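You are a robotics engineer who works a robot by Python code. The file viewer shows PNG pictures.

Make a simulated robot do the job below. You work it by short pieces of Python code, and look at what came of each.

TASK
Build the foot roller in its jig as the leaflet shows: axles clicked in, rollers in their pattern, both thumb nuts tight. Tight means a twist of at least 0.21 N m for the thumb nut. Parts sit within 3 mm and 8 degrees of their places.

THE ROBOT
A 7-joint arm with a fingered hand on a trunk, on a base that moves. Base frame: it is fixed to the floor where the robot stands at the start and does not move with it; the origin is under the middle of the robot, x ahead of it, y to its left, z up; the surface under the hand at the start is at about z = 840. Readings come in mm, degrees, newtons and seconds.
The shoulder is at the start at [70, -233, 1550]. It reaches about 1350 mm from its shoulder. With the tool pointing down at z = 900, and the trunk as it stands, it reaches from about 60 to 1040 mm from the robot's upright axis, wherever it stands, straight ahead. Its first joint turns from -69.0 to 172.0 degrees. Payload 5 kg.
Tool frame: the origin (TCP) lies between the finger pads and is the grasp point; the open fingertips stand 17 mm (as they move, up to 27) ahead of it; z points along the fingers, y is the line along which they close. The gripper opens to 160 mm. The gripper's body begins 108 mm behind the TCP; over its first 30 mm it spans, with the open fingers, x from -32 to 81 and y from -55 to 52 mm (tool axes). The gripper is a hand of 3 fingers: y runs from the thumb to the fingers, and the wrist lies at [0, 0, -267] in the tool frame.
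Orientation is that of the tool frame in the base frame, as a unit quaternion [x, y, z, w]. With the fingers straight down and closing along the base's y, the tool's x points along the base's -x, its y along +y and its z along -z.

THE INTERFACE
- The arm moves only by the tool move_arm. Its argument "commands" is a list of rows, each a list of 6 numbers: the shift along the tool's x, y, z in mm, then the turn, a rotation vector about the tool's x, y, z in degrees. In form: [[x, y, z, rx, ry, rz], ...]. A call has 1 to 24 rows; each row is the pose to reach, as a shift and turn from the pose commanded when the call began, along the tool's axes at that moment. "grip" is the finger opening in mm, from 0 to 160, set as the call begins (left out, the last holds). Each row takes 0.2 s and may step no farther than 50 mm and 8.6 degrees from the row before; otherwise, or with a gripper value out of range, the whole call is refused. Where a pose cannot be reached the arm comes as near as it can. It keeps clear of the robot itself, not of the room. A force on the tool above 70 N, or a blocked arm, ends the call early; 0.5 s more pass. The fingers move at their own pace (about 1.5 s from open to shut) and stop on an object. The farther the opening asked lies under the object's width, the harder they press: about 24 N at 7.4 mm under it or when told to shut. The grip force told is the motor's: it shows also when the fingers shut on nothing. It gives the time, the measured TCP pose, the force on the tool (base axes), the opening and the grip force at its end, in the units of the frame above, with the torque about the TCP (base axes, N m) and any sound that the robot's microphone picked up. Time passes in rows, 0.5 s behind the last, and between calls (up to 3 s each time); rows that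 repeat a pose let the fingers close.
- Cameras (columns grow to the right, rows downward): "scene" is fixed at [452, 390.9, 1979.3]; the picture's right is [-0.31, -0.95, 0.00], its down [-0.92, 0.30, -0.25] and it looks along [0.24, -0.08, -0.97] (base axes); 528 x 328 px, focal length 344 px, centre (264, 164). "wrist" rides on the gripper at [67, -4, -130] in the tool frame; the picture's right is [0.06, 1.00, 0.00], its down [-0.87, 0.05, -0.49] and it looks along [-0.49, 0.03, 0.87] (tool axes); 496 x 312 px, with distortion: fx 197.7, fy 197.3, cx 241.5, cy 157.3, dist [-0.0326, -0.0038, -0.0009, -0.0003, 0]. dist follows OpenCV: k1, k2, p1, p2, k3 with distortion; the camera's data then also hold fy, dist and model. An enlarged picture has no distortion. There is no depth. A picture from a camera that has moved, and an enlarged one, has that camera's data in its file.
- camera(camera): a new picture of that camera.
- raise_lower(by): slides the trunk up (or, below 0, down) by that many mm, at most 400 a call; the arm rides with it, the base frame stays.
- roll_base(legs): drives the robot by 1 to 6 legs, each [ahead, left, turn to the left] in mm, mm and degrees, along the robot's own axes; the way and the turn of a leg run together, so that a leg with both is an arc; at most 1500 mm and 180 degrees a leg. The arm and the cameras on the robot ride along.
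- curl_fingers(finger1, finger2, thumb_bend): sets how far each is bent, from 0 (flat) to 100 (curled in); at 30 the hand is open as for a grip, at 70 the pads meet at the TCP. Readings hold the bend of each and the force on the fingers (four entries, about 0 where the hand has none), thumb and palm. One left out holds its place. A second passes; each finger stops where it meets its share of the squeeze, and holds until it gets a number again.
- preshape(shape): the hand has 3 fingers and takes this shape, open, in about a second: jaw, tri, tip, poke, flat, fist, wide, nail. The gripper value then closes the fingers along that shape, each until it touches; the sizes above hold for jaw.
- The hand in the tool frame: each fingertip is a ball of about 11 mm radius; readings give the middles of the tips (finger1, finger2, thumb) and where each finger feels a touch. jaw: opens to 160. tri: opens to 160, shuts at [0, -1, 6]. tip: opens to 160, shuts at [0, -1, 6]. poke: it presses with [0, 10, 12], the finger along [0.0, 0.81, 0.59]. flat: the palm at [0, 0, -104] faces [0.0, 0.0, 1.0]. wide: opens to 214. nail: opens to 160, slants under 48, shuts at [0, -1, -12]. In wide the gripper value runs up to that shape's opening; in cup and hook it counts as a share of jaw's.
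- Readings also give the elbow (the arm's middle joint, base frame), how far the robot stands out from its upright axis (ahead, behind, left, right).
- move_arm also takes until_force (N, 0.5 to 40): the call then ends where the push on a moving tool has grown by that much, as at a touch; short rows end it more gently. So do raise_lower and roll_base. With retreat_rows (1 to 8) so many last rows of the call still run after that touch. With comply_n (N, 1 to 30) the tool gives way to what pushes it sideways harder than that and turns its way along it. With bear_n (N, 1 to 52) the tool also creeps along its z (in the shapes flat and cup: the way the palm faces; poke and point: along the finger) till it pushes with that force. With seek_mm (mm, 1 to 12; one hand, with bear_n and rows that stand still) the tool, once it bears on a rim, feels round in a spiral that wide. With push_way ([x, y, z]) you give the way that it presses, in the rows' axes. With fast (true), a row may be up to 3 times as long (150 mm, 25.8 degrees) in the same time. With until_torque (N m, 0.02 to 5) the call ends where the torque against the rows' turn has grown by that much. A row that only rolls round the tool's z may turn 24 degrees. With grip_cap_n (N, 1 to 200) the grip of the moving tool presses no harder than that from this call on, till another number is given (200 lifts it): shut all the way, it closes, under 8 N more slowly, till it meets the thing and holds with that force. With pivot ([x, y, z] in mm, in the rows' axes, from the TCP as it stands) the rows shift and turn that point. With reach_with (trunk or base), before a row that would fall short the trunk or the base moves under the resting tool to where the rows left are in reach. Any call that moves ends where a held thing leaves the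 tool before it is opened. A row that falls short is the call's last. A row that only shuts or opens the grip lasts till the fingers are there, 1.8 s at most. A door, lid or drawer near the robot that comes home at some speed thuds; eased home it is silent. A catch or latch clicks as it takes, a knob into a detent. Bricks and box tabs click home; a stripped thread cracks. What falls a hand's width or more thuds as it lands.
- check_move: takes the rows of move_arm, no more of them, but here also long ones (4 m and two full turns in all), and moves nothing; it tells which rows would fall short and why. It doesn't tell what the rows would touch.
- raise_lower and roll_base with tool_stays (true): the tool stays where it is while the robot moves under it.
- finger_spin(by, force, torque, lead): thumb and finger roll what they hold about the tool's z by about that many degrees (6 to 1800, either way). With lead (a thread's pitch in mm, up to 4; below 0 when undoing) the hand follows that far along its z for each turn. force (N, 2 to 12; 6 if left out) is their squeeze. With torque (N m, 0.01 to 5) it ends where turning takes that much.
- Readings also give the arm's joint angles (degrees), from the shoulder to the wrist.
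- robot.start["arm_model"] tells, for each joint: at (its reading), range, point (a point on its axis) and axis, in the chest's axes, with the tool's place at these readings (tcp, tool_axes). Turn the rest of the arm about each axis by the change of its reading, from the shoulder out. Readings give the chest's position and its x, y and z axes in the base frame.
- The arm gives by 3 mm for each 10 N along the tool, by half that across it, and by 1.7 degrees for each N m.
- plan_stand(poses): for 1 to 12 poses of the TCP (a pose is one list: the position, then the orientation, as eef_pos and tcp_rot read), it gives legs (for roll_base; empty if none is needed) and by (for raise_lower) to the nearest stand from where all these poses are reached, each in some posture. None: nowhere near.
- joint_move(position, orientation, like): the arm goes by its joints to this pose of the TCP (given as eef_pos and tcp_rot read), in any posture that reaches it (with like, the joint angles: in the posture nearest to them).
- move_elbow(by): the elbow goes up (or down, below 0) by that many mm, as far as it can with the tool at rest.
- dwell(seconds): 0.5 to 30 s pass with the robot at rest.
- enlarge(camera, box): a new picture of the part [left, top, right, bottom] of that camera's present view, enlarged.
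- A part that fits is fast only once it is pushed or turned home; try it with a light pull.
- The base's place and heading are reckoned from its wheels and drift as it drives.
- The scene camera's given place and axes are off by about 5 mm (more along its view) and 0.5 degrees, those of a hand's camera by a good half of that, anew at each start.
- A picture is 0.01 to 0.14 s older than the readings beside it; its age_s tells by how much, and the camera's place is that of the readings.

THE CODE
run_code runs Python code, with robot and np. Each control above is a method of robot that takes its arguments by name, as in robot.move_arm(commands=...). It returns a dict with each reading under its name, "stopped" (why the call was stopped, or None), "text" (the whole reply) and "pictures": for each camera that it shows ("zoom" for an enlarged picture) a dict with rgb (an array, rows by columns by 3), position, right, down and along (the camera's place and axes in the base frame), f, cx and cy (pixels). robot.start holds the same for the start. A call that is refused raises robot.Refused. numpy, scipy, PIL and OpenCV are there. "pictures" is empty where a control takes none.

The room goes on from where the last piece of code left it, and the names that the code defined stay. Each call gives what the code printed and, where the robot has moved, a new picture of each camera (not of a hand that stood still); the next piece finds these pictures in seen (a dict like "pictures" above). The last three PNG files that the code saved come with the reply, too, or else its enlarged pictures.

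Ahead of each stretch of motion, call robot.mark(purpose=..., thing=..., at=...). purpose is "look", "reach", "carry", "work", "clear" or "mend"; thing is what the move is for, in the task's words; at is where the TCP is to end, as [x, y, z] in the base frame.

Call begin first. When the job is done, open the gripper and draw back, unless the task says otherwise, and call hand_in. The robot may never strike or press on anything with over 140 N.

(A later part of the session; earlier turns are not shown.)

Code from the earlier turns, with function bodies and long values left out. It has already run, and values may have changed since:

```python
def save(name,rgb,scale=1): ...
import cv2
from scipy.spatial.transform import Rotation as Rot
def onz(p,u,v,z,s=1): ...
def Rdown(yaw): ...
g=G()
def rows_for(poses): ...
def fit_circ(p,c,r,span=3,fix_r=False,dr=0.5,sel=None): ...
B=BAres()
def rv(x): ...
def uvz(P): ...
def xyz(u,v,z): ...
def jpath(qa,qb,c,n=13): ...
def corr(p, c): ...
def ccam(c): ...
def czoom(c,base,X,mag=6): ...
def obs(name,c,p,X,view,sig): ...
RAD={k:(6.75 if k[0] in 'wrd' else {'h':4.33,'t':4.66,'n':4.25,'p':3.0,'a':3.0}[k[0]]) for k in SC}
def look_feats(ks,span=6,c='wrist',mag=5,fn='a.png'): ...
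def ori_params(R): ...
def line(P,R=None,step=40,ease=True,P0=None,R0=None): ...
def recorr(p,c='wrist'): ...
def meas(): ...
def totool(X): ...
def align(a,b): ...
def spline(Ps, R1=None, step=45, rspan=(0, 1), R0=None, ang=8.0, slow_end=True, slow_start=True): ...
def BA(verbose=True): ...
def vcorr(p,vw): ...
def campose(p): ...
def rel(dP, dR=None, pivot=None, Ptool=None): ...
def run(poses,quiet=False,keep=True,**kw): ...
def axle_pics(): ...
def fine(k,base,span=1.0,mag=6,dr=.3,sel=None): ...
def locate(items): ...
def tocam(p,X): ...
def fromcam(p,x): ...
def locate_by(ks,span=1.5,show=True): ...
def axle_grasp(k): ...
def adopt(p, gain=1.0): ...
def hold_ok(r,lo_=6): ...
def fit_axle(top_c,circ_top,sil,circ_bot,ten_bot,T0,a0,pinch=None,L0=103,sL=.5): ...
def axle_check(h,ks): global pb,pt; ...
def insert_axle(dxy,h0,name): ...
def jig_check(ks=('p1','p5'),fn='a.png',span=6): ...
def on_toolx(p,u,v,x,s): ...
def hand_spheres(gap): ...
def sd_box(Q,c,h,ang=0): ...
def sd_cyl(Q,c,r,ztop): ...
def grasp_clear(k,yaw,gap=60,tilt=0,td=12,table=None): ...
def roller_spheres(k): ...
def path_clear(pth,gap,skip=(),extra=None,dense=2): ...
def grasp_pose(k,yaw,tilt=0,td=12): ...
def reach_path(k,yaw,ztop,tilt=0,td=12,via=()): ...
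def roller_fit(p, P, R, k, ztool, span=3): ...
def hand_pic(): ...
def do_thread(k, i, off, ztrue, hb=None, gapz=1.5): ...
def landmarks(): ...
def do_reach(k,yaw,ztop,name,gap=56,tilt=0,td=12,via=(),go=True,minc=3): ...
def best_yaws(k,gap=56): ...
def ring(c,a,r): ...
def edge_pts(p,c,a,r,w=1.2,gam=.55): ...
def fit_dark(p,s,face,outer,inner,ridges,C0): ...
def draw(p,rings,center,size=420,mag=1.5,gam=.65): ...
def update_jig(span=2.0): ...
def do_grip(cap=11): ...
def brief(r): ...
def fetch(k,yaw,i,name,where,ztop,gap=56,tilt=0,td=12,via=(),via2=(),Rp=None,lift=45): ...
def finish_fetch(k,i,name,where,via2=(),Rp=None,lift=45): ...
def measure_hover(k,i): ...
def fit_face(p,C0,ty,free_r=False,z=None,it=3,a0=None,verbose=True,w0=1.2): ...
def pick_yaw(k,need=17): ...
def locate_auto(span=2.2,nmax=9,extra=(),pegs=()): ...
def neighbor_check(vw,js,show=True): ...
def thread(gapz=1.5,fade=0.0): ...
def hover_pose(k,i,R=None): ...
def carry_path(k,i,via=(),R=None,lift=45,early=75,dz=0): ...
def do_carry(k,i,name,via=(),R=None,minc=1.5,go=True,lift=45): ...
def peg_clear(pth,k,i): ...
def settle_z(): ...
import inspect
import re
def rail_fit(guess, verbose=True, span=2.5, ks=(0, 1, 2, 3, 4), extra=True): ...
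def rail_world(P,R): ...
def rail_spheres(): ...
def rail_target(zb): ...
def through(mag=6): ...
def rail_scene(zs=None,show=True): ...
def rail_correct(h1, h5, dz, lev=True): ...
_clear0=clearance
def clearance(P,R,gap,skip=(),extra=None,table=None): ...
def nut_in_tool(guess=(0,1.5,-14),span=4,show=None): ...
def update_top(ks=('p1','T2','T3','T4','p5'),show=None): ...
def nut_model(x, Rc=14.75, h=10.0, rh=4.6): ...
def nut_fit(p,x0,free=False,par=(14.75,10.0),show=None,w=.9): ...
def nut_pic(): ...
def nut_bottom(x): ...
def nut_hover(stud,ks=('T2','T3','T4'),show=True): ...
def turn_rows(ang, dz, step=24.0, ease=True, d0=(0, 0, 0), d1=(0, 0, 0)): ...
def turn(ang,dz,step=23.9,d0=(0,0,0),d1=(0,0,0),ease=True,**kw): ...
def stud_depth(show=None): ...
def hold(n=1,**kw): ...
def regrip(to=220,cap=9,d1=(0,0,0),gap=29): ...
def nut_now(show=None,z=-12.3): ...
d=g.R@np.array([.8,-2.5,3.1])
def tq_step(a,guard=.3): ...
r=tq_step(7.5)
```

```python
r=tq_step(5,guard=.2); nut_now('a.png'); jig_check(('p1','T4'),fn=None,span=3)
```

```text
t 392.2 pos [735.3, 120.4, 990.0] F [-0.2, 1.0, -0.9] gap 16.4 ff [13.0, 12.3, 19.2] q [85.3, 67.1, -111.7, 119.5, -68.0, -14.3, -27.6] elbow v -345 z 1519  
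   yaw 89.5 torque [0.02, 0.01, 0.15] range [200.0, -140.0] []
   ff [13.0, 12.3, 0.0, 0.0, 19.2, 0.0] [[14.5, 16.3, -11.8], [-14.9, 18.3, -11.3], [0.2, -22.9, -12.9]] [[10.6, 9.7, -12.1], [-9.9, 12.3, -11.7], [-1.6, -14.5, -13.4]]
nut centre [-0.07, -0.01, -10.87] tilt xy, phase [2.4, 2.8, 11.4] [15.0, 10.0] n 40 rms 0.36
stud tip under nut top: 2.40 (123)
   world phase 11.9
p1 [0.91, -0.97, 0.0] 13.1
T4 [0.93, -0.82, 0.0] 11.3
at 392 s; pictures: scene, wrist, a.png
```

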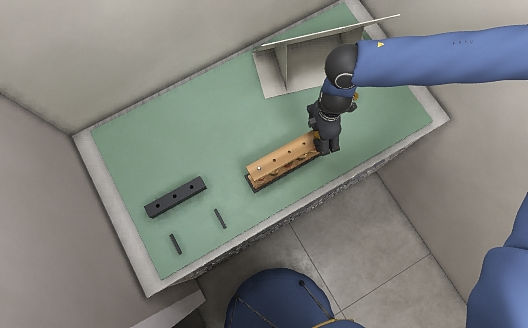

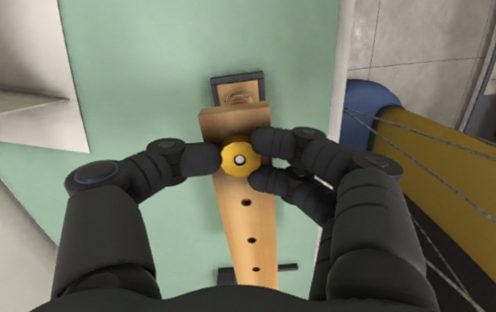

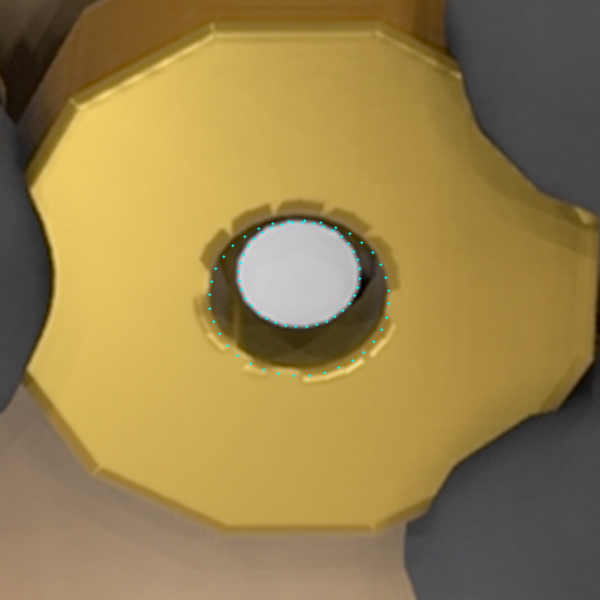

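```python
def fld(t,k):
    m=re.search(r'^'+k+r': (.*)$',t,re.M); return m.group(1) if m else None
for t in g.log:
    F=eval(fld(t,'ft_force')); 
    if abs(F[2])>5.5 or float(fld(t,'t'))<75 and float(fld(t,'grasp_force'))>3: print(fld(t,'t'),fld(t,'shape'),F,fld(t,'finger_gap'),fld(t,'grasp_force'),fld(t,'finger forces'),fld(t,'touch'),t.split('\n')[0][:70] if 'stop' in t[:30] else '')
print(robot.start.keys())
```

```text
38.6 tip [0.2, -0.5, -0.2] 2.5 24.2 [12.7, 0.0, 0.0, 0.0, 15.5, 0.1] [[10.7, 7.9, 6.0], -, [3.2, -2.0, 3.6]] 
41.7 tip [-0.1, 0.6, -0.1] 1.8 23.7 [15.6, 0.0, 0.1, 0.0, 19.6, 0.1] [[11.1, 8.7, 5.6], -, [1.9, -2.3, 4.5]] 
42.9 tip [0.0, -0.4, -0.4] 1.8 24.3 [15.8, 0.1, 0.0, 0.0, 19.8, 0.0] [[10.8, 8.1, 5.7], -, [3.0, -1.9, 4.0]] 
45.3 tip [-0.3, -0.5, -0.5] 0.4 24.0 [15.7, 0.0, 0.0, 0.1, 19.8, 0.0] [[10.5, 8.0, 6.4], -, [2.1, -2.7, 4.3]] 
48.2 tip [-3.7, 1.0, 14.0] 0.8 24.5 [21.2, 0.0, 0.0, 0.0, 23.9, 0.1] [[11.9, 8.1, 5.9], -, [2.0, -2.8, 4.0]] 
49.2 tip [0.3, -0.1, -1.9] 0.1 23.9 [17.1, 0.0, 0.0, 0.1, 21.3, 0.0] [[10.8, 7.0, 4.4], -, [2.2, -3.4, 5.4]] 
56.2 tip [-0.4, -0.3, 0.4] 1.1 23.7 [14.3, 0.0, 0.0, 0.1, 15.4, 0.0] [[11.4, 6.9, 6.1], -, [3.8, -2.9, 4.9]] 
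59.3 tip [0.5, -0.2, -0.1] 0.1 23.7 [17.7, 0.1, 0.0, 0.0, 21.4, 0.1] [[11.0, 7.0, 5.5], -, [2.4, -2.2, 5.8]] 
60.3 tip [-0.2, -1.1, -0.9] 0.1 24.2 [17.8, 0.0, 0.1, 0.1, 21.4, 0.0] [[10.8, 7.7, 6.1], -, [2.0, -2.2, 5.0]] 
62.1 tip [0.9, -0.7, -0.4] 0.0 23.9 [18.7, 0.1, 0.0, 0.1, 22.2, 0.0] [[10.9, 6.7, 6.4], -, [2.7, -3.4, 5.4]] 
64.0 tip [0.0, -0.3, 17.0] 0.8 23.7 [22.3, 0.0, 0.1, 0.1, 26.7, 0.0] [[10.9, 6.7, 4.4], -, [3.3, -2.0, 3.9]] 
65.0 tip [0.4, -0.1, -3.0] 0.5 23.9 [18.5, 0.0, 0.1, 0.0, 22.1, 0.0] [[11.0, 7.2, 6.1], -, [2.8, -2.9, 5.5]] 
72.1 tip [0.5, -0.6, 0.2] 0.5 23.6 [11.1, 0.1, 0.1, 0.0, 12.6, 0.0] [[9.6, 7.5, 6.9], -, [1.7, -2.0, 5.5]] 
dict_keys(['stopped', 'text', 't', 'eef_pos', 'tcp_rot', 'ft_force', 'wrist_torque', 'finger_gap', 'grasp_force', 'shape', 'bend', 'finger forces', 'fingertips', 'joint angles', 'elbow', 'trunk travel left (down, up)', 'robot x, y, heading', 'stands out', 'chest position', 'chest axes', 'pictures', 'arm_model'])
at 392 s; pictures: none, as the robot has not moved
```

```python
for i in range(3):
    r=robot.dwell(seconds=.5); print(r['t'],r['wrist_torque'],r['ft_force'],r['finger forces'],r['grasp_force'],r['touch'])
print(r['text'])
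p=corr(robot.enlarge(camera='wrist',box=[180,120,305,198])['pictures']['zoom'],'wrist'); save('a.png',(np.asarray(p['rgb'])/255.)**.6*255,2)
```

```text
392.7 [-0.02, 0.02, 0.13] [1.0, -0.7, -0.4] [13.3, 12.1, 0.1, 0.0, 19.7, 0.0] 21.8 [[11.1, 10.2, -12.3], [-10.0, 12.3, -12.2], [-2.8, -13.8, -13.0]]
393.2 [0.06, -0.02, 0.11] [-1.0, -0.6, 0.4] [13.2, 12.0, 0.0, 0.1, 19.8, 0.0] 22.1 [[11.4, 9.5, -12.5], [-9.4, 11.6, -12.1], [-2.3, -13.7, -12.7]]
393.7 [0.01, 0.05, 0.12] [-0.1, -1.2, 0.3] [13.2, 11.9, 0.0, 0.0, 19.6, 0.0] 21.9 [[10.6, 10.2, -12.0], [-8.6, 12.0, -11.4], [-0.7, -14.1, -12.3]]
t: 393.7
eef_pos: [735.2, 120.4, 990.1]
tcp_rot: [-0.706, 0.708, 0.002, 0.0]
ft_force: [-0.1, -1.2, 0.3]
mean force: [0.17, -0.6, -0.18]
wrist_torque: [0.01, 0.05, 0.12]
finger_gap: 16.5
grasp_force: 21.9
shape: nail
bend: [72.0, 72.0, 55.0]
finger forces: [13.2, 11.9, 0.0, 0.0, 19.6, 0.0]
fingertips: [[14.5, 16.3, -11.8], [-14.9, 18.3, -11.3], [0.2, -22.9, -12.9]]
touch: [[10.6, 10.2, -12.0], [-8.6, 12.0, -11.4], [-0.7, -14.1, -12.3]]
joint angles: [85.3, 67.2, -111.7, 119.5, -68.0, -14.3, -27.5]
elbow: [570.9, -235.3, 1517.6]
trunk travel left (down, up): [-942.0, -2.0]
robot x, y, heading: [101.8, 419.5, 12.3]
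stands out: [649.0, 280.0, 280.0, 837.0]
chest position: [109.0, 410.3, 1552.1]
chest axes: [[0.9767, 0.2145, -0.0034], [-0.2144, 0.9767, 0.0056], [0.0045, -0.0047, 1.0]]
at 394 s; pictures: scene, wrist, a.png
```

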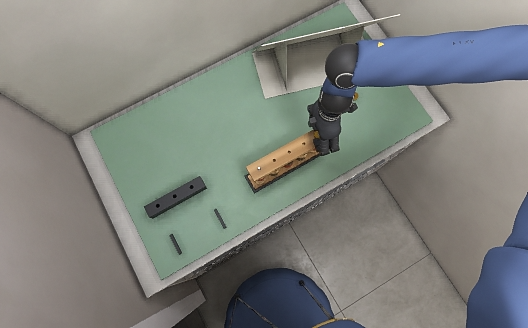

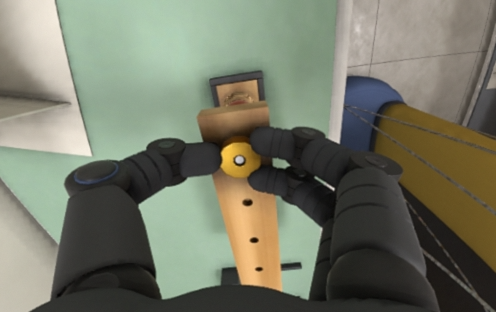

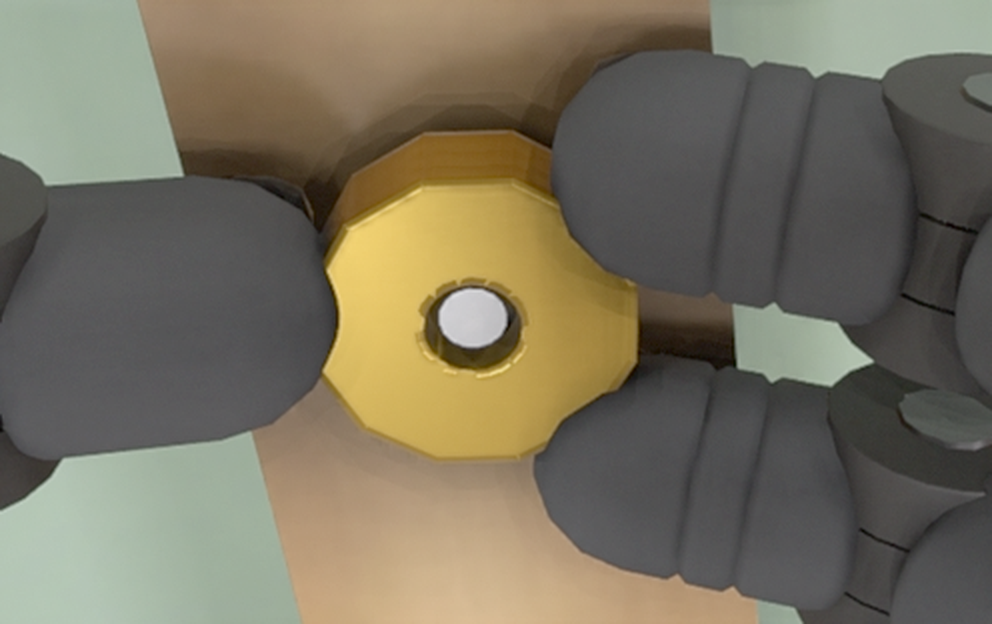

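```python
def phase_now():
    import io,contextlib
    with contextlib.redirect_stdout(io.StringIO()):
        p=nut_pic(); P,R=campose(p); c_,_,s=fit_circ(p,P+R@np.array([0,0,-11.8]),4.45,span=3.5,fix_r=True,dr=.3); x,_=nut_fit(p,np.r_[R.T@(c_-P),0.02,.05,np.nan],par=(15,10.))
    y=np.degrees(np.arctan2(-R[1,0],-R[0,0]))
    return np.round(x[:3],1).tolist(),round(np.degrees(x[5])%30,1),round((np.degrees(x[5])-g.yaw)%30,1)
import io,contextlib
for i in range(7):
    with contextlib.redirect_stdout(io.StringIO()): r=turn(4.5,0,step=2.5,ease=False,until_torque=.25,grip=0,grip_cap_n=200)
    print(r['t'],round(g.yaw,1),r['wrist_torque'],r['ft_force'],r['grasp_force'],r['finger forces'],r['fingertips'],phase_now(),r['stopped'])
    if r['wrist_torque'][2]>=.28 or r['stopped']: break
```

```text
394.6 85.0 [0.03, -0.04, 0.06] [-0.6, -1.3, 0.0] 24.4 [12.4, 13.8, 0.0, 0.0, 19.6, 0.1] [[15.2, 14.9, -11.8], [-14.9, 18.3, -11.3], [0.2, -22.9, -12.9]] ([-1.0, -0.5, -11.4], np.float64(4.2), np.float64(9.2)) None
395.4 80.5 [0.04, 0.0, 0.07] [-1.8, -2.0, 0.5] 23.9 [14.9, 13.5, 0.1, 0.0, 19.2, 0.0] [[15.2, 14.9, -11.8], [-15.0, 17.1, -11.8], [0.1, -22.2, -14.5]] ([-1.0, 0.1, -11.3], np.float64(1.1), np.float64(10.6)) None
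396.1 76.0 [0.04, 0.06, 0.18] [-0.4, -2.5, -0.1] 23.9 [14.2, 12.6, 0.0, 0.0, 19.1, 0.0] [[15.2, 14.9, -11.8], [-15.0, 17.1, -11.8], [0.1, -22.2, -14.5]] ([-1.1, 0.2, -11.4], np.float64(26.8), np.float64(10.8)) None
396.8 71.5 [0.04, 0.01, 0.18] [-0.8, -1.6, 0.6] 24.7 [14.6, 13.1, 0.0, 0.1, 19.5, 0.0] [[15.1, 14.7, -11.9], [-15.6, 17.7, -12.2], [0.1, -22.2, -14.5]] ([-1.5, 0.3, -11.3], np.float64(22.1), np.float64(10.6)) None
397.5 67.0 [0.03, -0.02, 0.29] [0.7, -3.3, -0.5] 23.8 [15.4, 12.4, 0.0, 0.1, 21.0, 0.1] [[15.1, 14.7, -11.9], [-15.6, 17.7, -12.2], [0.1, -22.2, -14.5]] ([-1.4, 0.2, -11.4], np.float64(19.1), np.float64(12.1)) None
at 397 s; pictures: scene, wrist, 1146_zoom.png, 1148_zoom.png, 1150_zoom.png
```

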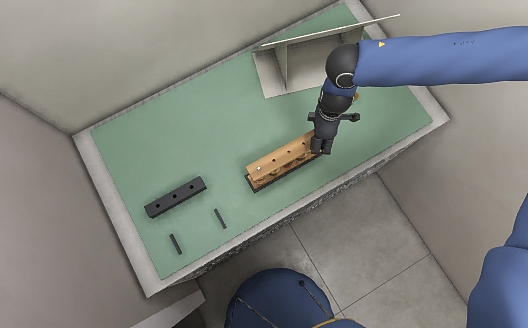

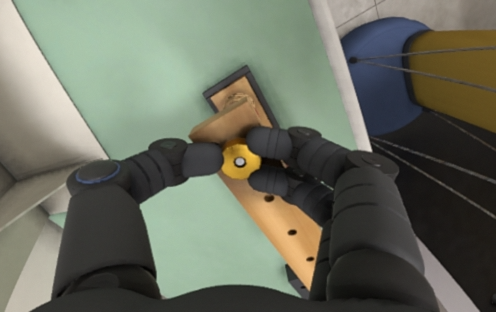

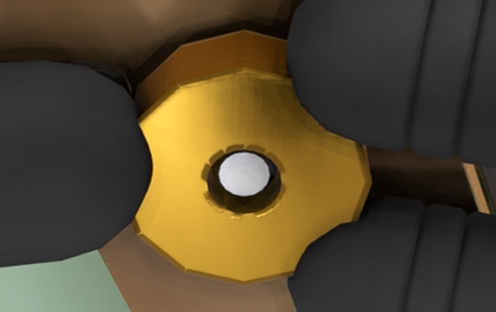

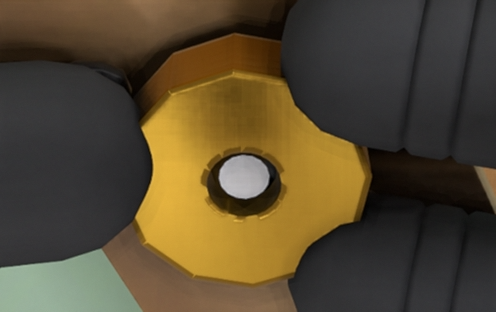

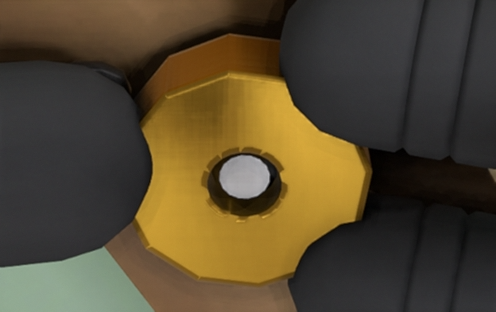

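```python
T=[]
for i in range(4):
    r=robot.dwell(seconds=.5); T.append(r['wrist_torque'][2]); print(r['t'],r['wrist_torque'],r['ft_force'],r['finger forces'],r['touch'],phase_now())
print(np.mean(T)); jig_check(('p1','T2','T3'),fn=None,span=3); nut_now('a.png')
```

```text
398.0 [0.04, 0.02, 0.27] [0.7, -3.0, 0.3] [15.3, 12.4, 0.0, 0.0, 21.0, 0.0] [[9.7, 9.2, -12.2], [-9.8, 11.5, -11.2], [0.2, -12.6, -14.0]] ([-1.5, 0.2, -11.4], np.float64(18.7), np.float64(11.7))
398.5 [0.04, 0.05, 0.28] [0.6, -4.6, 0.5] [15.2, 12.6, 0.0, 0.0, 20.9, 0.0] [[10.7, 9.7, -11.5], [-10.0, 11.8, -12.0], [-0.4, -13.0, -14.1]] ([-1.5, 0.2, -11.3], np.float64(19.1), np.float64(12.1))
399.0 [0.06, 0.05, 0.29] [-0.2, -3.2, 0.7] [15.3, 12.5, 0.0, 0.0, 20.8, 0.0] [[9.8, 8.8, -11.5], [-9.9, 12.1, -12.5], [-0.2, -14.1, -14.0]] ([-1.5, 0.2, -11.4], np.float64(18.5), np.float64(11.5))
399.5 [0.02, 0.05, 0.25] [1.5, -3.9, 0.7] [15.2, 12.5, 0.0, 0.1, 20.8, 0.0] [[9.4, 9.1, -12.0], [-10.5, 12.0, -12.5], [0.0, -13.9, -14.1]] ([-1.4, 0.1, -11.5], np.float64(18.8), np.float64(11.8))
0.2725
p1 [1.01, 0.08, 0.0] 13.0
T2 [2.23, 0.2, 0.0] 12.0
T3 [1.78, 0.18, 0.0] 11.7
nut centre [-1.48, 0.18, -11.4] tilt xy, phase [1.6, 2.7, 18.4] [15.0, 10.0] n 36 rms 0.45
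stud tip under nut top: 1.75 (117)
   world phase 11.4
at 400 s; pictures: scene, wrist, a.png
```

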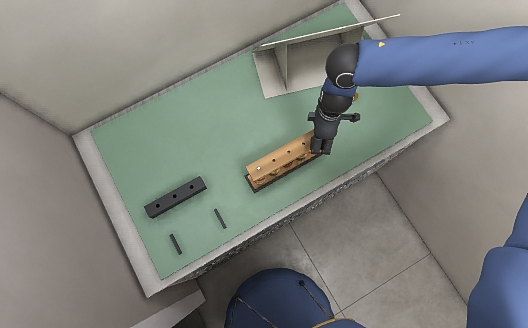

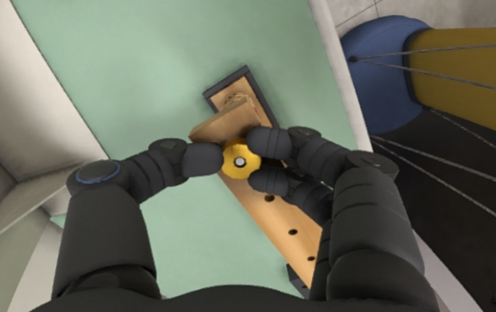

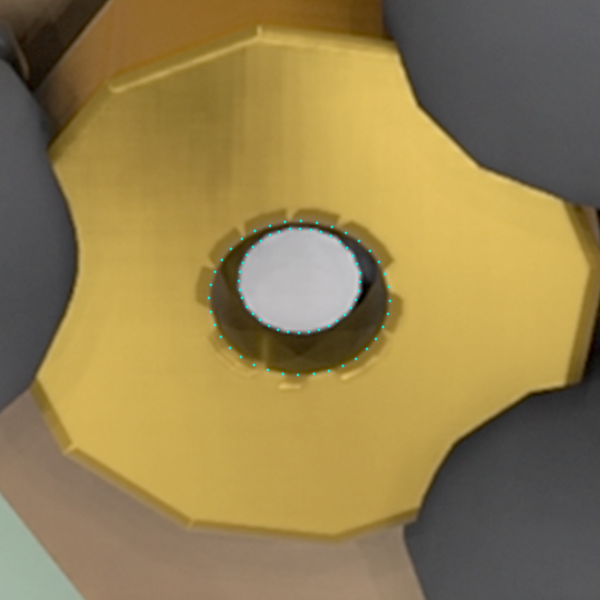

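```python
Sc=ccam('scene'); p=corr(robot.enlarge(camera='scene',box=[240,0,420,112])['pictures']['zoom'],'scene'); g.sp=p
im=cv2.resize(np.asarray(p['rgb']).astype(np.uint8),None,fx=2.5,fy=2.5,interpolation=cv2.INTER_CUBIC); save('a.png',im); print(im.shape)
q=czoom('scene',Sc,B.pts['n1']); c_,r_,s=fit_circ(q,B.pts['n1'],4.45,span=2,fix_r=True,dr=.4); print(uvz(c_),s)
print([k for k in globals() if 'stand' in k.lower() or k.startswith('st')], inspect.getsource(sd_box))
```

```text
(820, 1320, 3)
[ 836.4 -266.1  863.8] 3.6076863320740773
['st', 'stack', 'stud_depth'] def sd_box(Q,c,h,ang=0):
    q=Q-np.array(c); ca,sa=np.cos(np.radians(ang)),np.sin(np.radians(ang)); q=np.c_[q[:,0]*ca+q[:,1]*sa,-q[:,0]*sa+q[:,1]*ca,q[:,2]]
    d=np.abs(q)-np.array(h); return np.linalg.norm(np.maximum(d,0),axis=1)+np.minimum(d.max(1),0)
at 400 s; pictures: a.png
```

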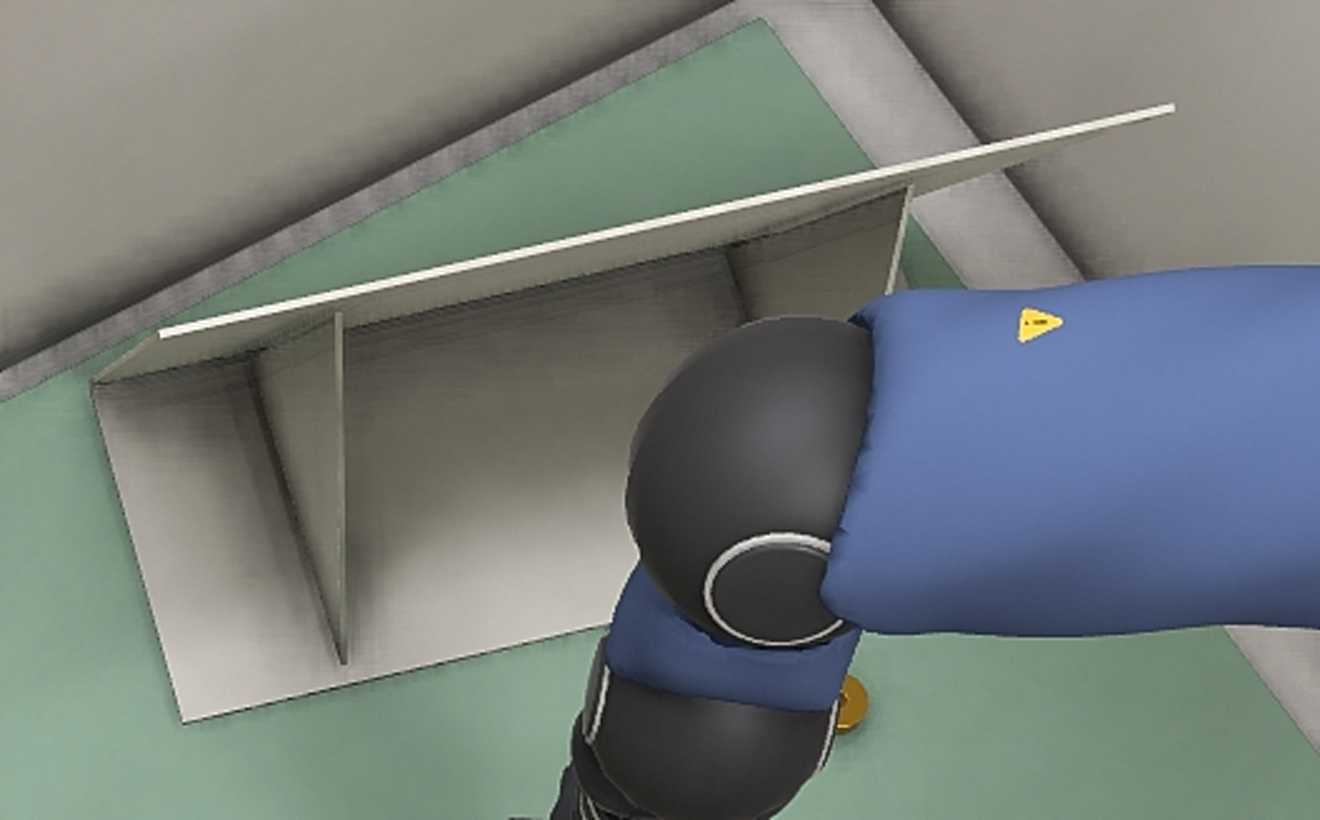

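```python
S_={}
for n_,(u_,v_,z_) in dict(fl=(184,722,852),bl=(94,384,852),fm=(610,624,852),g1f=(343,662,852),g1b=(251,354,852),g2b=(722,252,852),tl=(160,333,1103),tr=(1174,107,1103)).items():
    S_[n_]=onz(p,u_,v_,z_,2.5); print(n_,uvz(S_[n_]).round(0))
ex=(S_['fm']-S_['fl']); ex/=np.linalg.norm(ex); ey=np.cross([0,0,1.],ex)
loc=lambda X:np.array([(X-S_['fl'])@ex,(X-S_['fl'])@ey,X[2]])
for k_,v_ in S_.items(): print(k_,loc(v_).round(0))
print('n1',loc(B.pts['n1']).round(0),'azimuth of away-from-stand',np.degrees(np.arctan2(-ey[1],-ey[0])))
for z_ in (1000,1020,1040,1060): print(z_,loc(onz(p,338,314,z_,2.5)).round(0),loc(onz(p,908,188,z_,2.5)).round(0))
```

```text
fl [990.  10. 852.]
bl [1174.  -44.  852.]
fm [ 930. -198.  852.]
g1f [979. -73. 852.]
g1b [1149. -122.  852.]
g2b [1079. -362.  852.]
tl [1037.   -4. 1103.]
tr [ 920. -414. 1103.]
fl [  0.   0. 852.]
bl [  1. 192. 852.]
fm [217.   0. 852.]
g1f [ 84.  12. 852.]
g1b [ 83. 189. 852.]
g2b [333. 188. 852.]
tl [   1.   49. 1103.]
tr [ 427.   50. 1103.]
n1 [308. -71. 864.] azimuth of away-from-stand 175.80779155710323
1000 [  96.  106. 1000.] [ 362.  106. 1000.]
1020 [  92.   93. 1020.] [ 352.   93. 1020.]
1040 [  87.   80. 1040.] [ 342.   80. 1040.]
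1060 [  82.   67. 1060.] [ 332.   68. 1060.]
at 400 s; pictures: none, as the robot has not moved
```

```python
def resync(n):
    Z=np.mean([Rot.from_quat(eval(fld(t,'tcp_rot'))).as_matrix()[:,2] for t in g.log[-n:]],0); Pm=np.mean([eval(fld(t,'eef_pos')) for t in g.log[-n:]],0)
    print('z axis',Z.round(4).tolist(),'P',Pm,'was',g.P); g.R=align(np.array([0,0,-1.]),Z/np.linalg.norm(Z))@Rdown(g.yaw); g.P=Pm-[0,0,.4]
resync(8)
def stand_clear(P,R,gap):
    S=hand_spheres(gap); X=S[:,:3]@R.T+P; Q=np.c_[(X-S_['fl'])@ex,(X-S_['fl'])@ey,X[:,2]]
    inside=np.maximum.reduce([-Q[:,0],Q[:,0]-427,Q[:,2]-1103,(12+(Q[:,2]-852)*38/251-Q[:,1])*.99])
    return round(float((inside-S[:,3]).min()),1)
Y1=128; Rn=Rdown(Y1); gp=np.r_[B.pts['n1'][:2],860]-Rn@np.array([0,1.,0])
up=np.r_[g.P[:2],1026]; d=gp-up; d[2]=0; ee=d/np.linalg.norm(d)
pts=[g.P,up-[0,0,8],up+ee*45+[0,0,6],np.r_[(gp-ee*70-ey*12)[:2],975],gp+[0,0,48],gp]
pth=spline(pts,Rn,step=42,rspan=(.12,.8))
print(len(pth),[stand_clear(P_,R_,40) for P_,R_ in pth],[_clear0(P_,R_,40) for P_,R_ in pth[:5]],[clearance(P_,R_,40) for P_,R_ in pth[:6]])
r=robot.check_move(commands=rows_for(pth)); assert 'every row' in r['text'] and min(stand_clear(P_,R_,40) for P_,R_ in pth)>12
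robot.mark(purpose='clear',thing='thumb nut on the right stud',at=g.P.round().tolist())
r=hold(grip=40); print(r['wrist_torque'],r['finger_gap'],phase_now())
robot.mark(purpose='reach',thing='second thumb nut',at=(gp-[0,0,10]).round().tolist())
r=run(pth); g.yaw=Y1
P,R=campose(ccam('wrist')); p,t=nut_in_tool((0,1,P[2]-863.9),show='a.png')
```

```text
z axis [-0.0034, 0.0009, -1.0] P [735.8 120.6 990.3] was [736.  121.1 987.3]
12 [191.2, 175.7, 155.0, 136.5, 119.5, 103.4, 87.0, 69.6, 52.9, 36.1, 31.8, 29.7] [(16.1, 'peg5'), (14.2, 'peg5'), (24.6, 'peg5'), (49.3, 'peg5'), (71.5, 'stack5')] [(7.6, 'top'), (14.2, 'peg5'), (24.6, 'peg5'), (31.7, 'top'), (56.3, 'top'), (60.9, 'stand')]
[-0.02, -0.02, -0.02] 39.9 ([-1.2, -0.1, -10.1], np.float64(18.8), np.float64(11.8))
t 403.9 pos [874.4, -87.1, 861.0] F [0.1, 0.5, -0.2] gap 39.6 ff [0.0, 0.0, 0.1] q [79.3, 66.8, -117.6, 85.3, -52.2, -1.7, -96.6] elbow v -343 z 1490  
   err [0.1 0.4 1. ] [0.21, -0.1, 0.15]
nut in tool [-2.4  0.5 -1. ] outer [-2.1  0.6 -1. ] r 14.33 10.6 11.2
at 404 s; pictures: scene, wrist, a.png
```

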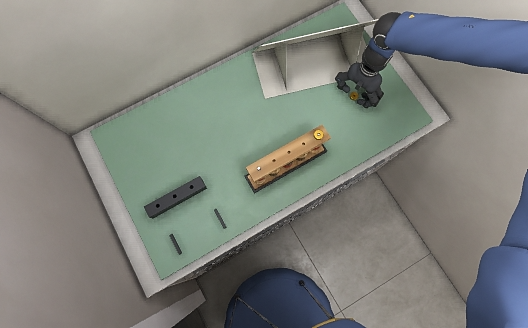

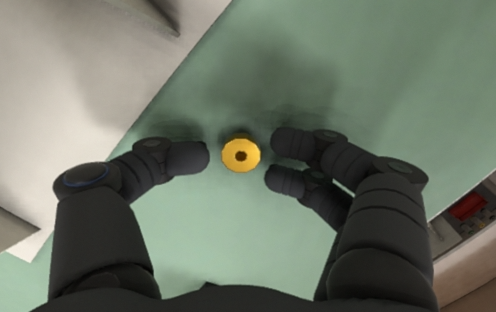

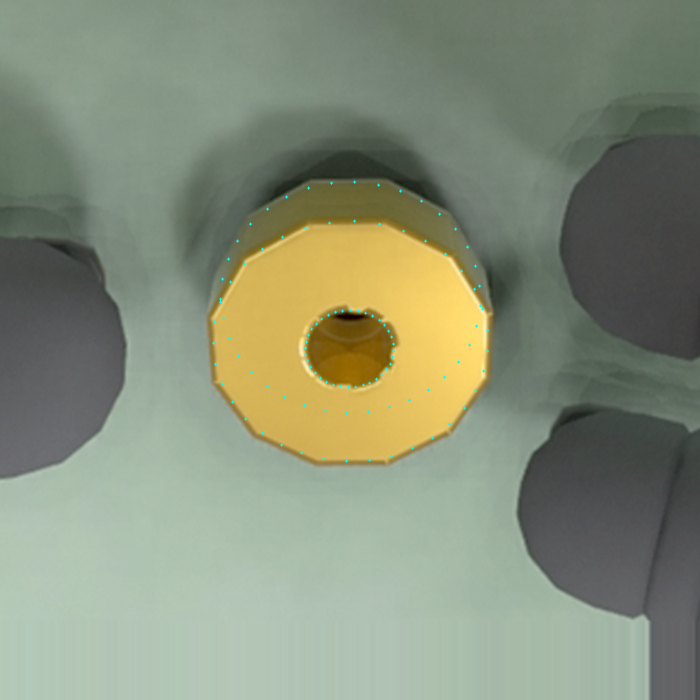

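```python
Pa=g.P+g.R@np.array([-1.6,0,0])
r=run([(np.r_[Pa[:2],z],g.R) for z in (856,853,851.5)],quiet=True)
r=hold(3,bear_n=3); print(r['eef_pos'],r['ft_force'],r.get('touch'))
r=hold(5,bear_n=3,grip=0,grip_cap_n=9); print(r['eef_pos'],r['ft_force'],r['finger_gap'],r['finger forces'],r.get('touch'))
assert hold_ok(r,2) and 14<r['finger_gap']<23
p=nut_pic(); P,R=campose(p); c_,_,s=fit_circ(p,P+R@np.array([0,0,-13.2]),4.45,span=3.5,fix_r=True,dr=.3); g.nx,_=nut_fit(p,np.r_[R.T@(c_-P),0,0,np.nan],par=(15,10.),show='a.png')
B.pts['N5']=np.r_[B.pts['p5'][:2],1003.3]; RAD['N5']=4.45
update_top(('p1','T2','T3','T4'),show='b.png')
Sc=ccam('scene'); q=czoom('scene',Sc,B.pts['N5']); c_,r_,s=fit_circ(q,B.pts['N5'],14.6,span=2.5,dr=.6); print('nut 1',uvz(c_),r_,s)
```

```text
[873.7, -85.1, 850.0] [-1.4, 0.5, 3.2] [[15.2, 23.9, -0.4], [-13.9, 24.0, -1.1], None]
[874.1, -84.9, 849.9] [-0.8, -0.6, 2.2] 21.3 [2.2, 4.0, 0.1, 0.1, 4.7, 0.0] [[11.8, 12.8, -9.8], [-11.5, 14.8, -9.0], [-1.0, -14.1, -13.4]]
nut centre [0.24, 0.09, -14.28] tilt xy, phase [-0.0, 2.9, 11.5] [15.0, 10.0] n 50 rms 0.65
p1 [746.21, 174.74, 1001.41] moved [1.01, 0.04] 12.9
T2 [746.04, 122.35, 989.2] moved [1.27, 0.17] 12.3
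T3 [746.18, 70.35, 989.2] moved [1.15, 0.16] 11.9
T4 [746.35, 18.31, 989.2] moved [1.02, 0.22] 11.8
nut 1 [ 745.6  -33.  1003.3] 14.11652045235451 11.818797164145204
at 407 s; pictures: scene, wrist, a.png, b.png
```

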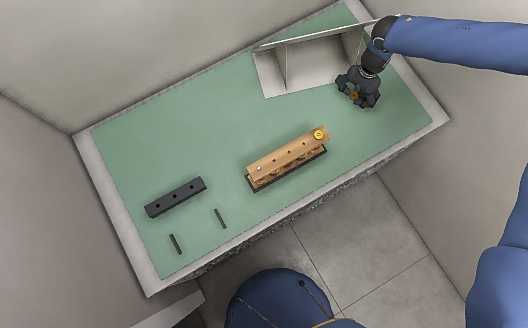

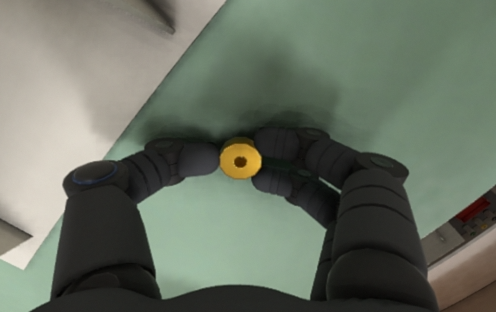

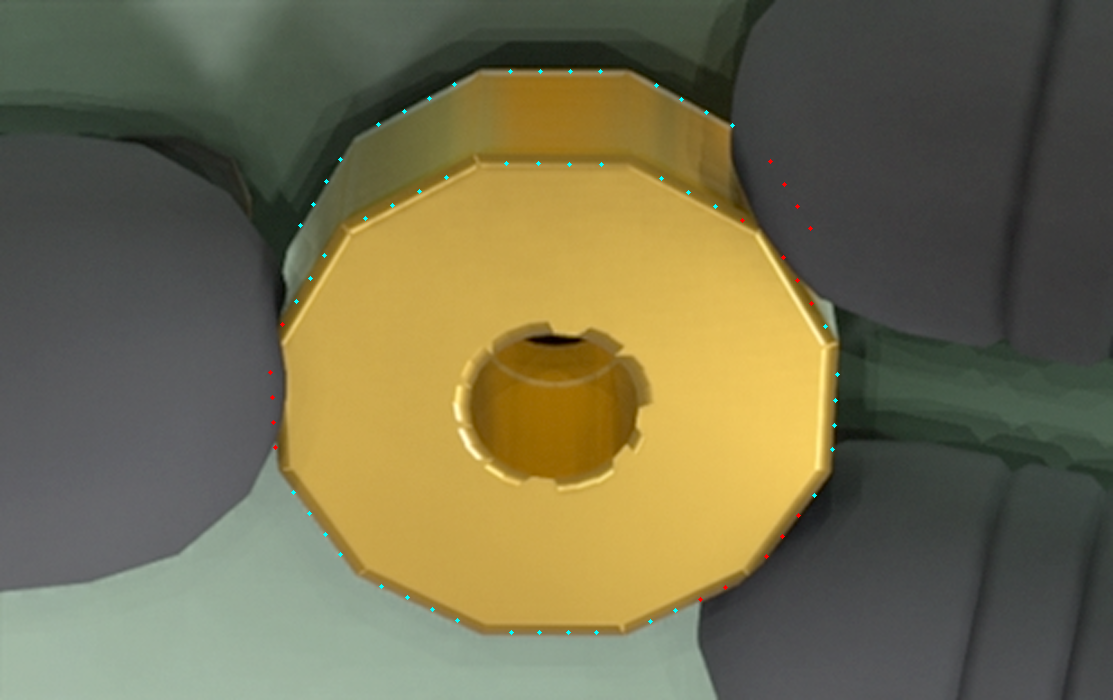

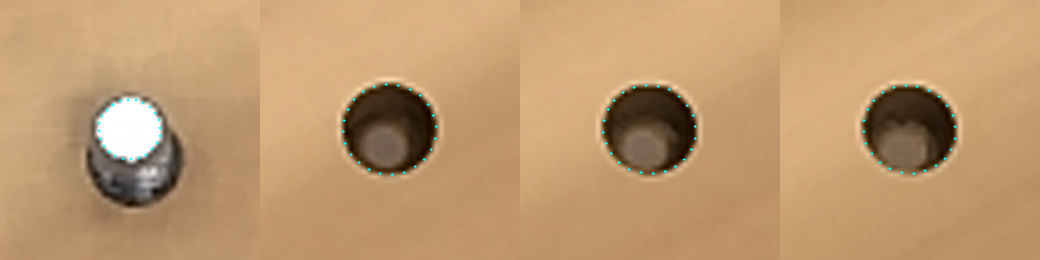

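```python
def nut_bottom(x): return x[:3]+Rot.from_rotvec([x[3],x[4]-np.radians(2.9),0]).apply([0,0,14.0])
g.P=np.r_[Pa[:2],849.2]
Y0=160; Rs=Rdown(Y0); X=B.pts['p1']; hv=X+[0,0,9]-Rs@np.array([.3,0,.3])
lift=[(g.P+[0,0,z],g.R) for z in (0,2,6,13)]
pts=[lift[-1][0],g.P+[0,0,55]-ey*3,xyz(815,-190,1003),xyz(785,-40,1052),xyz(752,125,1050),hv+[0,0,24],hv]
pth=lift+spline(pts,Rs,step=42,rspan=(.15,.85)); ns=np.array([[0,0,-6,17.]])
print(len(pth),min(stand_clear(P_,R_,19) for P_,R_ in pth),[clearance(P_,R_,19,extra=ns) for P_,R_ in pth[7:]])
r=robot.check_move(commands=rows_for(pth)); print(r['text']); assert 'every row' in r['text'] and len(pth)<=24
robot.mark(purpose='carry',thing='second thumb nut',at=np.r_[X[:2],996].round().tolist())
r=run(pth); g.yaw=Y0; print(r['joints allow a turn about the tool\'s z of']); assert not r['stopped']
top,bot=nut_hover('p1')
```

```text
20 31.1 [(31.1, 'stand'), (52.2, 'stand'), (73.9, 'stand'), (55.4, 'top'), (45.6, 'top'), (36.3, 'peg5'), (42.6, 'peg5'), (47.0, 'top'), (46.0, 'top'), (42.7, 'peg1'), (27.1, 'peg1'), (11.6, 'peg1'), (-1.7, 'peg1')]
every row is in reach
fingertips at the last pose, as now bent (base frame): [[701.0, 302.0, 1023.0], [673.0, 311.0, 1023.0], [702.0, 346.0, 1025.0]]
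t 411.6 pos [694.5, 324.0, 1011.5] F [0.1, -0.2, 0.1] gap 19.5 ff [3.2, 4.3, 7.7] q [86.9, 45.3, -111.9, 124.6, -71.2, -15.5, -70.5] elbow v -216 z 1514  
   err [ 0.6 -1.   0.8] [-0.11, 0.02, 0.08]
[240.0, -100.0]
T2 [0.29, 0.93] 10.3; T3 [0.43, 0.64] 12.5; T4 [0.55, 0.42] 12.7; view [-0.4, -1.07, -0.75, -0.02, 0.0, -0.05] res [0.1, -0.7, -0.0, 0.2, 0.0, 0.6]
nut centre [0.21, 0.14, -13.84] tilt xy, phase [-1.3, 2.4, 10.5] [15.0, 10.0] n 45 rms 0.49
tool [ 694.6  323.4 1011. ] cmd [ 693.9  325.  1010.7] top-stud [ 0.3 -1.7 23.5] bottom-stud [-0.  -1.9  9.5]
at 412 s; pictures: scene, wrist, a.png
```

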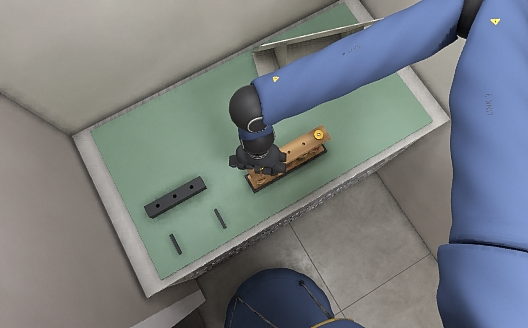

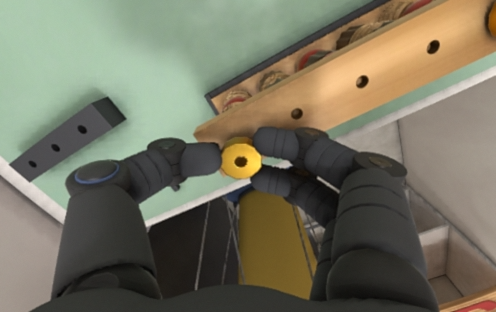

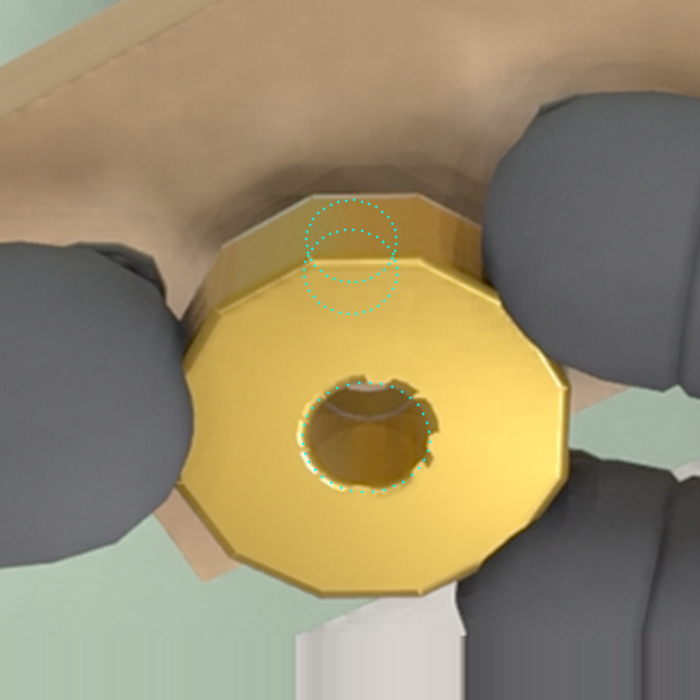

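```python
d=np.r_[(X-(bot*.5+top*.5))[:2]*.9,0]; P0=g.P.copy()
r=run([(P0+d*.9-[0,0,2.5],g.R),(P0+d-[0,0,5],g.R),(P0+d-[0,0,6.5],g.R)])
top,bot=nut_hover('p1',show=False)
d=np.r_[(X-(bot*.5+top*.5))[:2],0]; assert np.linalg.norm(d)<1.6 and 1<bot[2]-X[2]<6
dz=top[2]-X[2]-7.2; P0=g.P.copy(); R0=g.R.copy(); g.xy=(P0+d)[:2]
zs=np.r_[1.3,2.6,3.9,5.4,np.linspace(7.2,dz+1.0,max(2,int(np.ceil((dz+1-7.2)/1.2))+1))]; print(zs)
r=run([(P0+d-[0,0,z],g.R) for z in zs],until_force=3.5); g.Pend=P0+d-[0,0,zs[-1]]
top,bot=nut_hover('p1',show=False); h=stud_depth('a.png')
```

```text
t 412.6 pos [692.4, 326.7, 1005.3] F [0.9, -1.0, -0.9] gap 19.5 ff [3.2, 4.3, 7.7] q [86.3, 45.1, -112.1, 124.4, -70.9, -16.2, -70.6] elbow v -214 z 1509  
   err [-1.   0.2  1.1] [0.0, 0.0, 0.08]
T2 [0.4, 1.4] 10.3; T3 [0.46, 1.59] 13.3; T4 [0.51, 1.8] 12.9; view [0.06, -1.26, 0.44, -0.04, 0.0, -0.01] res [-0.0, -0.2, 0.1, 0.1, 0.1, 0.2]
nut centre [0.31, 0.23, -14.02] tilt xy, phase [-0.7, 2.6, 9.9] [15.0, 10.0] n 44 rms 0.50
tool [ 693.5  325.  1004.6] cmd [ 693.4  326.5 1004.2] top-stud [-0.4 -0.  17.2] bottom-stud [-0.6 -0.1  3.2]
[ 1.3  2.6  3.9  5.4  7.2  8.2  9.1 10.1 11. ]
t 415.3 pos [694.7, 326.1, 996.3] F [-1.4, 0.8, -3.3] gap 19.5 ff [3.1, 5.4, 7.3] q [85.5, 45.0, -112.2, 123.6, -70.4, -16.8, -71.3] elbow v -214 z 1507 STOPPED stopped in row 9: the force on the tool changed by as much as was asked; the commanded pose now lies on the row's line, as far along as the tool got 
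   err [ 0.8 -0.6  3.1] [-0.02, -0.11, 0.08]
T2 [1.41, 1.63] 9.7; T3 [1.57, 2.13] 12.9; T4 [1.65, 2.6] 13.1; view [-0.57, -1.55, 1.07, -0.06, 0.02, -0.04] res [-0.2, -0.4, 0.4, 0.2, 0.2, 0.4]
nut centre [-0.78, 0.11, -11.73] tilt xy, phase [-1.1, 2.5, 9.7] [15.0, 10.0] n 44 rms 0.46
tool [694.3 325.1 994.7] cmd [694.7 326.1 996.3] top-stud [-0.4  0.6  5.1] bottom-stud [-0.7  0.4 -8.9]
nut centre [-0.8, 0.11, -11.68] tilt xy, phase [-1.3, 2.4, 9.6] [15.0, 10.0] n 44 rms 0.49
stud tip under nut top: 8.95 (29)
at 415 s; pictures: scene, wrist, a.png
```

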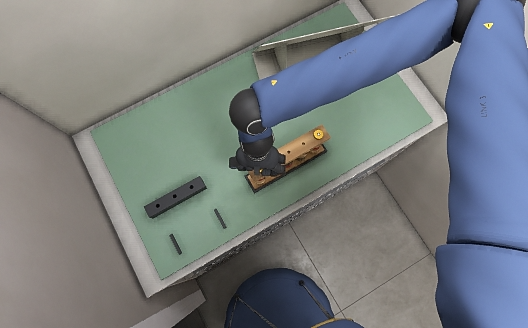

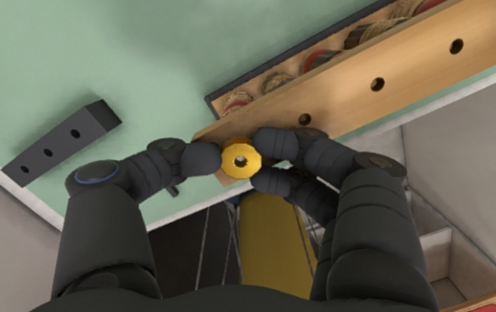

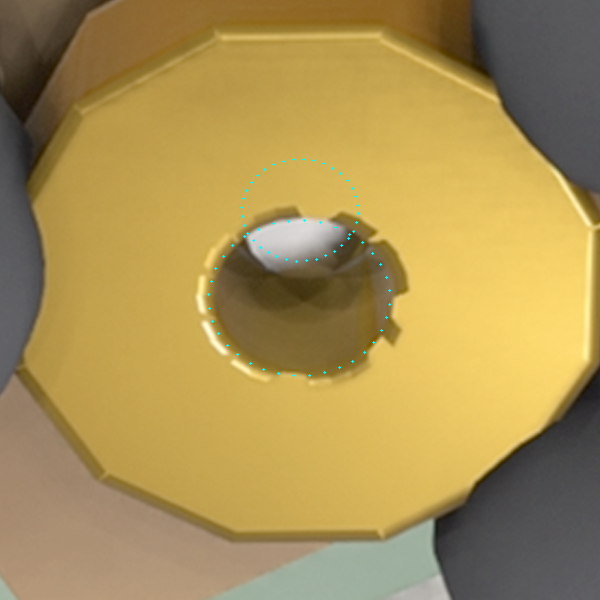

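```python
g.R=R0.copy(); g.P=np.r_[g.xy,994.6]
robot.mark(purpose='work',thing='second thumb nut',at=np.r_[X[:2],991].round().tolist())
r=turn(232,.7,d0=(-.2,0,-1.0),until_torque=.1)
print(r['finger forces'],r.get('touch')); nut_now('a.png'); jig_check(('T3','T4'),fn=None,span=3)
```

```text
t 418.1 pos [694.2, 325.7, 996.4] F [-0.8, -2.9, -0.1] gap 17.8 ff [2.3, 4.2, 6.5] q [81.1, 46.2, -106.4, 123.5, -74.0, -17.9, 160.3] elbow v -219 z 1475  
   yaw -72.0 torque [0.07, -0.01, -0.02] range [10.0, -330.0] []
[2.3, 4.2, 0.0, 0.0, 6.5, 0.1] [[8.9, 11.4, -13.7], [-8.6, 11.3, -12.7], [0.6, -13.1, -12.6]]
nut centre [-0.21, -0.39, -11.97] tilt xy, phase [0.5, 3.5, 23.7] [15.0, 10.0] n 41 rms 0.37
stud tip under nut top: 6.60 (63)
   world phase 5.7
T3 [1.33, 0.03, 0.0] 11.5
T4 [1.44, -0.02, 0.0] 11.5
at 418 s; pictures: scene, wrist, a.png
```

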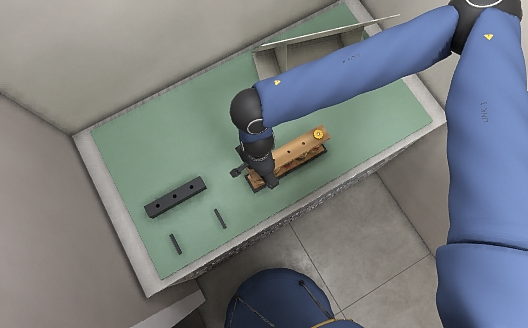

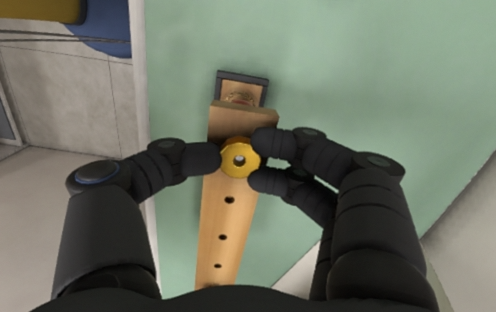

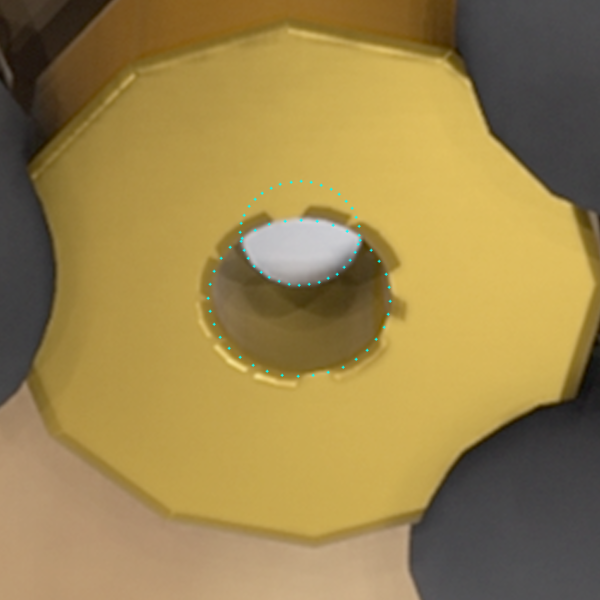

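```python
g.E=g.P+xyz(-1.3,-.5,-.3); g.S=g.E+[0,0,-.6]; g.dep=6.6; g.dep0=6.6
def stroke(top=250,end=-72,zt=-12.2,step=23.9,cap=9,tq=.1,dzmax=9):
    sink=g.dep0-g.dep; hold(grip=30)
    with contextlib.redirect_stdout(io.StringIO()): r=turn(g.yaw-top,0,d1=g.S-[0,0,sink]-g.P)
    assert not r['stopped'],r['text']; print('back',r['joint angles'],r['finger forces'])
    g.dep=nut_now(); e_=g.R@(g.nx[:3]-[.3,-.2,zt]); e_[2]*=.6; g.S=g.S+e_*.8; print('   off',uvz(e_))
    if np.linalg.norm(e_)>1.0: run([(g.P+e_*.8,g.R)],quiet=True)
    r=hold(grip=0,grip_cap_n=cap)
    sink=g.dep0-g.dep+min(dzmax,(top-end)/360*1.25)
    r=turn(top-end,0,step=step,d1=g.E-[0,0,sink]-g.P,until_torque=tq)
    g.dep=nut_now('a.png'); jig_check(('T3',),fn=None,span=3); print(r['finger forces'],r.get('touch')); return r
r=stroke()
```

```text
back [96.0, 40.7, -127.3, 124.2, -59.0, -14.3, -159.7] [0.0, 0.0, 0.1, 0.0, 0.1, 0.0]
nut centre [-0.58, -1.02, -12.84] tilt xy, phase [0.3, 2.5, 16.0] [15.0, 10.0] n 65 rms 0.70
stud tip under nut top: 6.65 (32)
   world phase 6.0
   off [-1.2 -0.3  0.4]
t 431.0 pos [692.2, 326.5, 993.2] F [-1.1, -2.4, 0.2] gap 17.0 ff [4.5, 4.0, 7.5] q [82.2, 46.1, -108.1, 123.6, -72.8, -17.7, 160.2] elbow v -222 z 1483  
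   yaw -72.0 torque [-0.02, 0.0, 0.03] range [10.0, -330.0] []
nut centre [0.45, -0.26, -14.13] tilt xy, phase [0.0, 3.3, 10.0] [15.0, 10.0] n 40 rms 0.47
stud tip under nut top: 5.55 (102)
   world phase 22.0
T3 [0.08, 0.03, 0.0] 11.6
[4.5, 4.0, 0.0, 0.0, 7.5, 0.0] [[8.8, 10.8, -12.2], [-8.3, 11.7, -12.4], [0.5, -12.3, -13.4]]
at 431 s; pictures: scene, wrist, a.png
```

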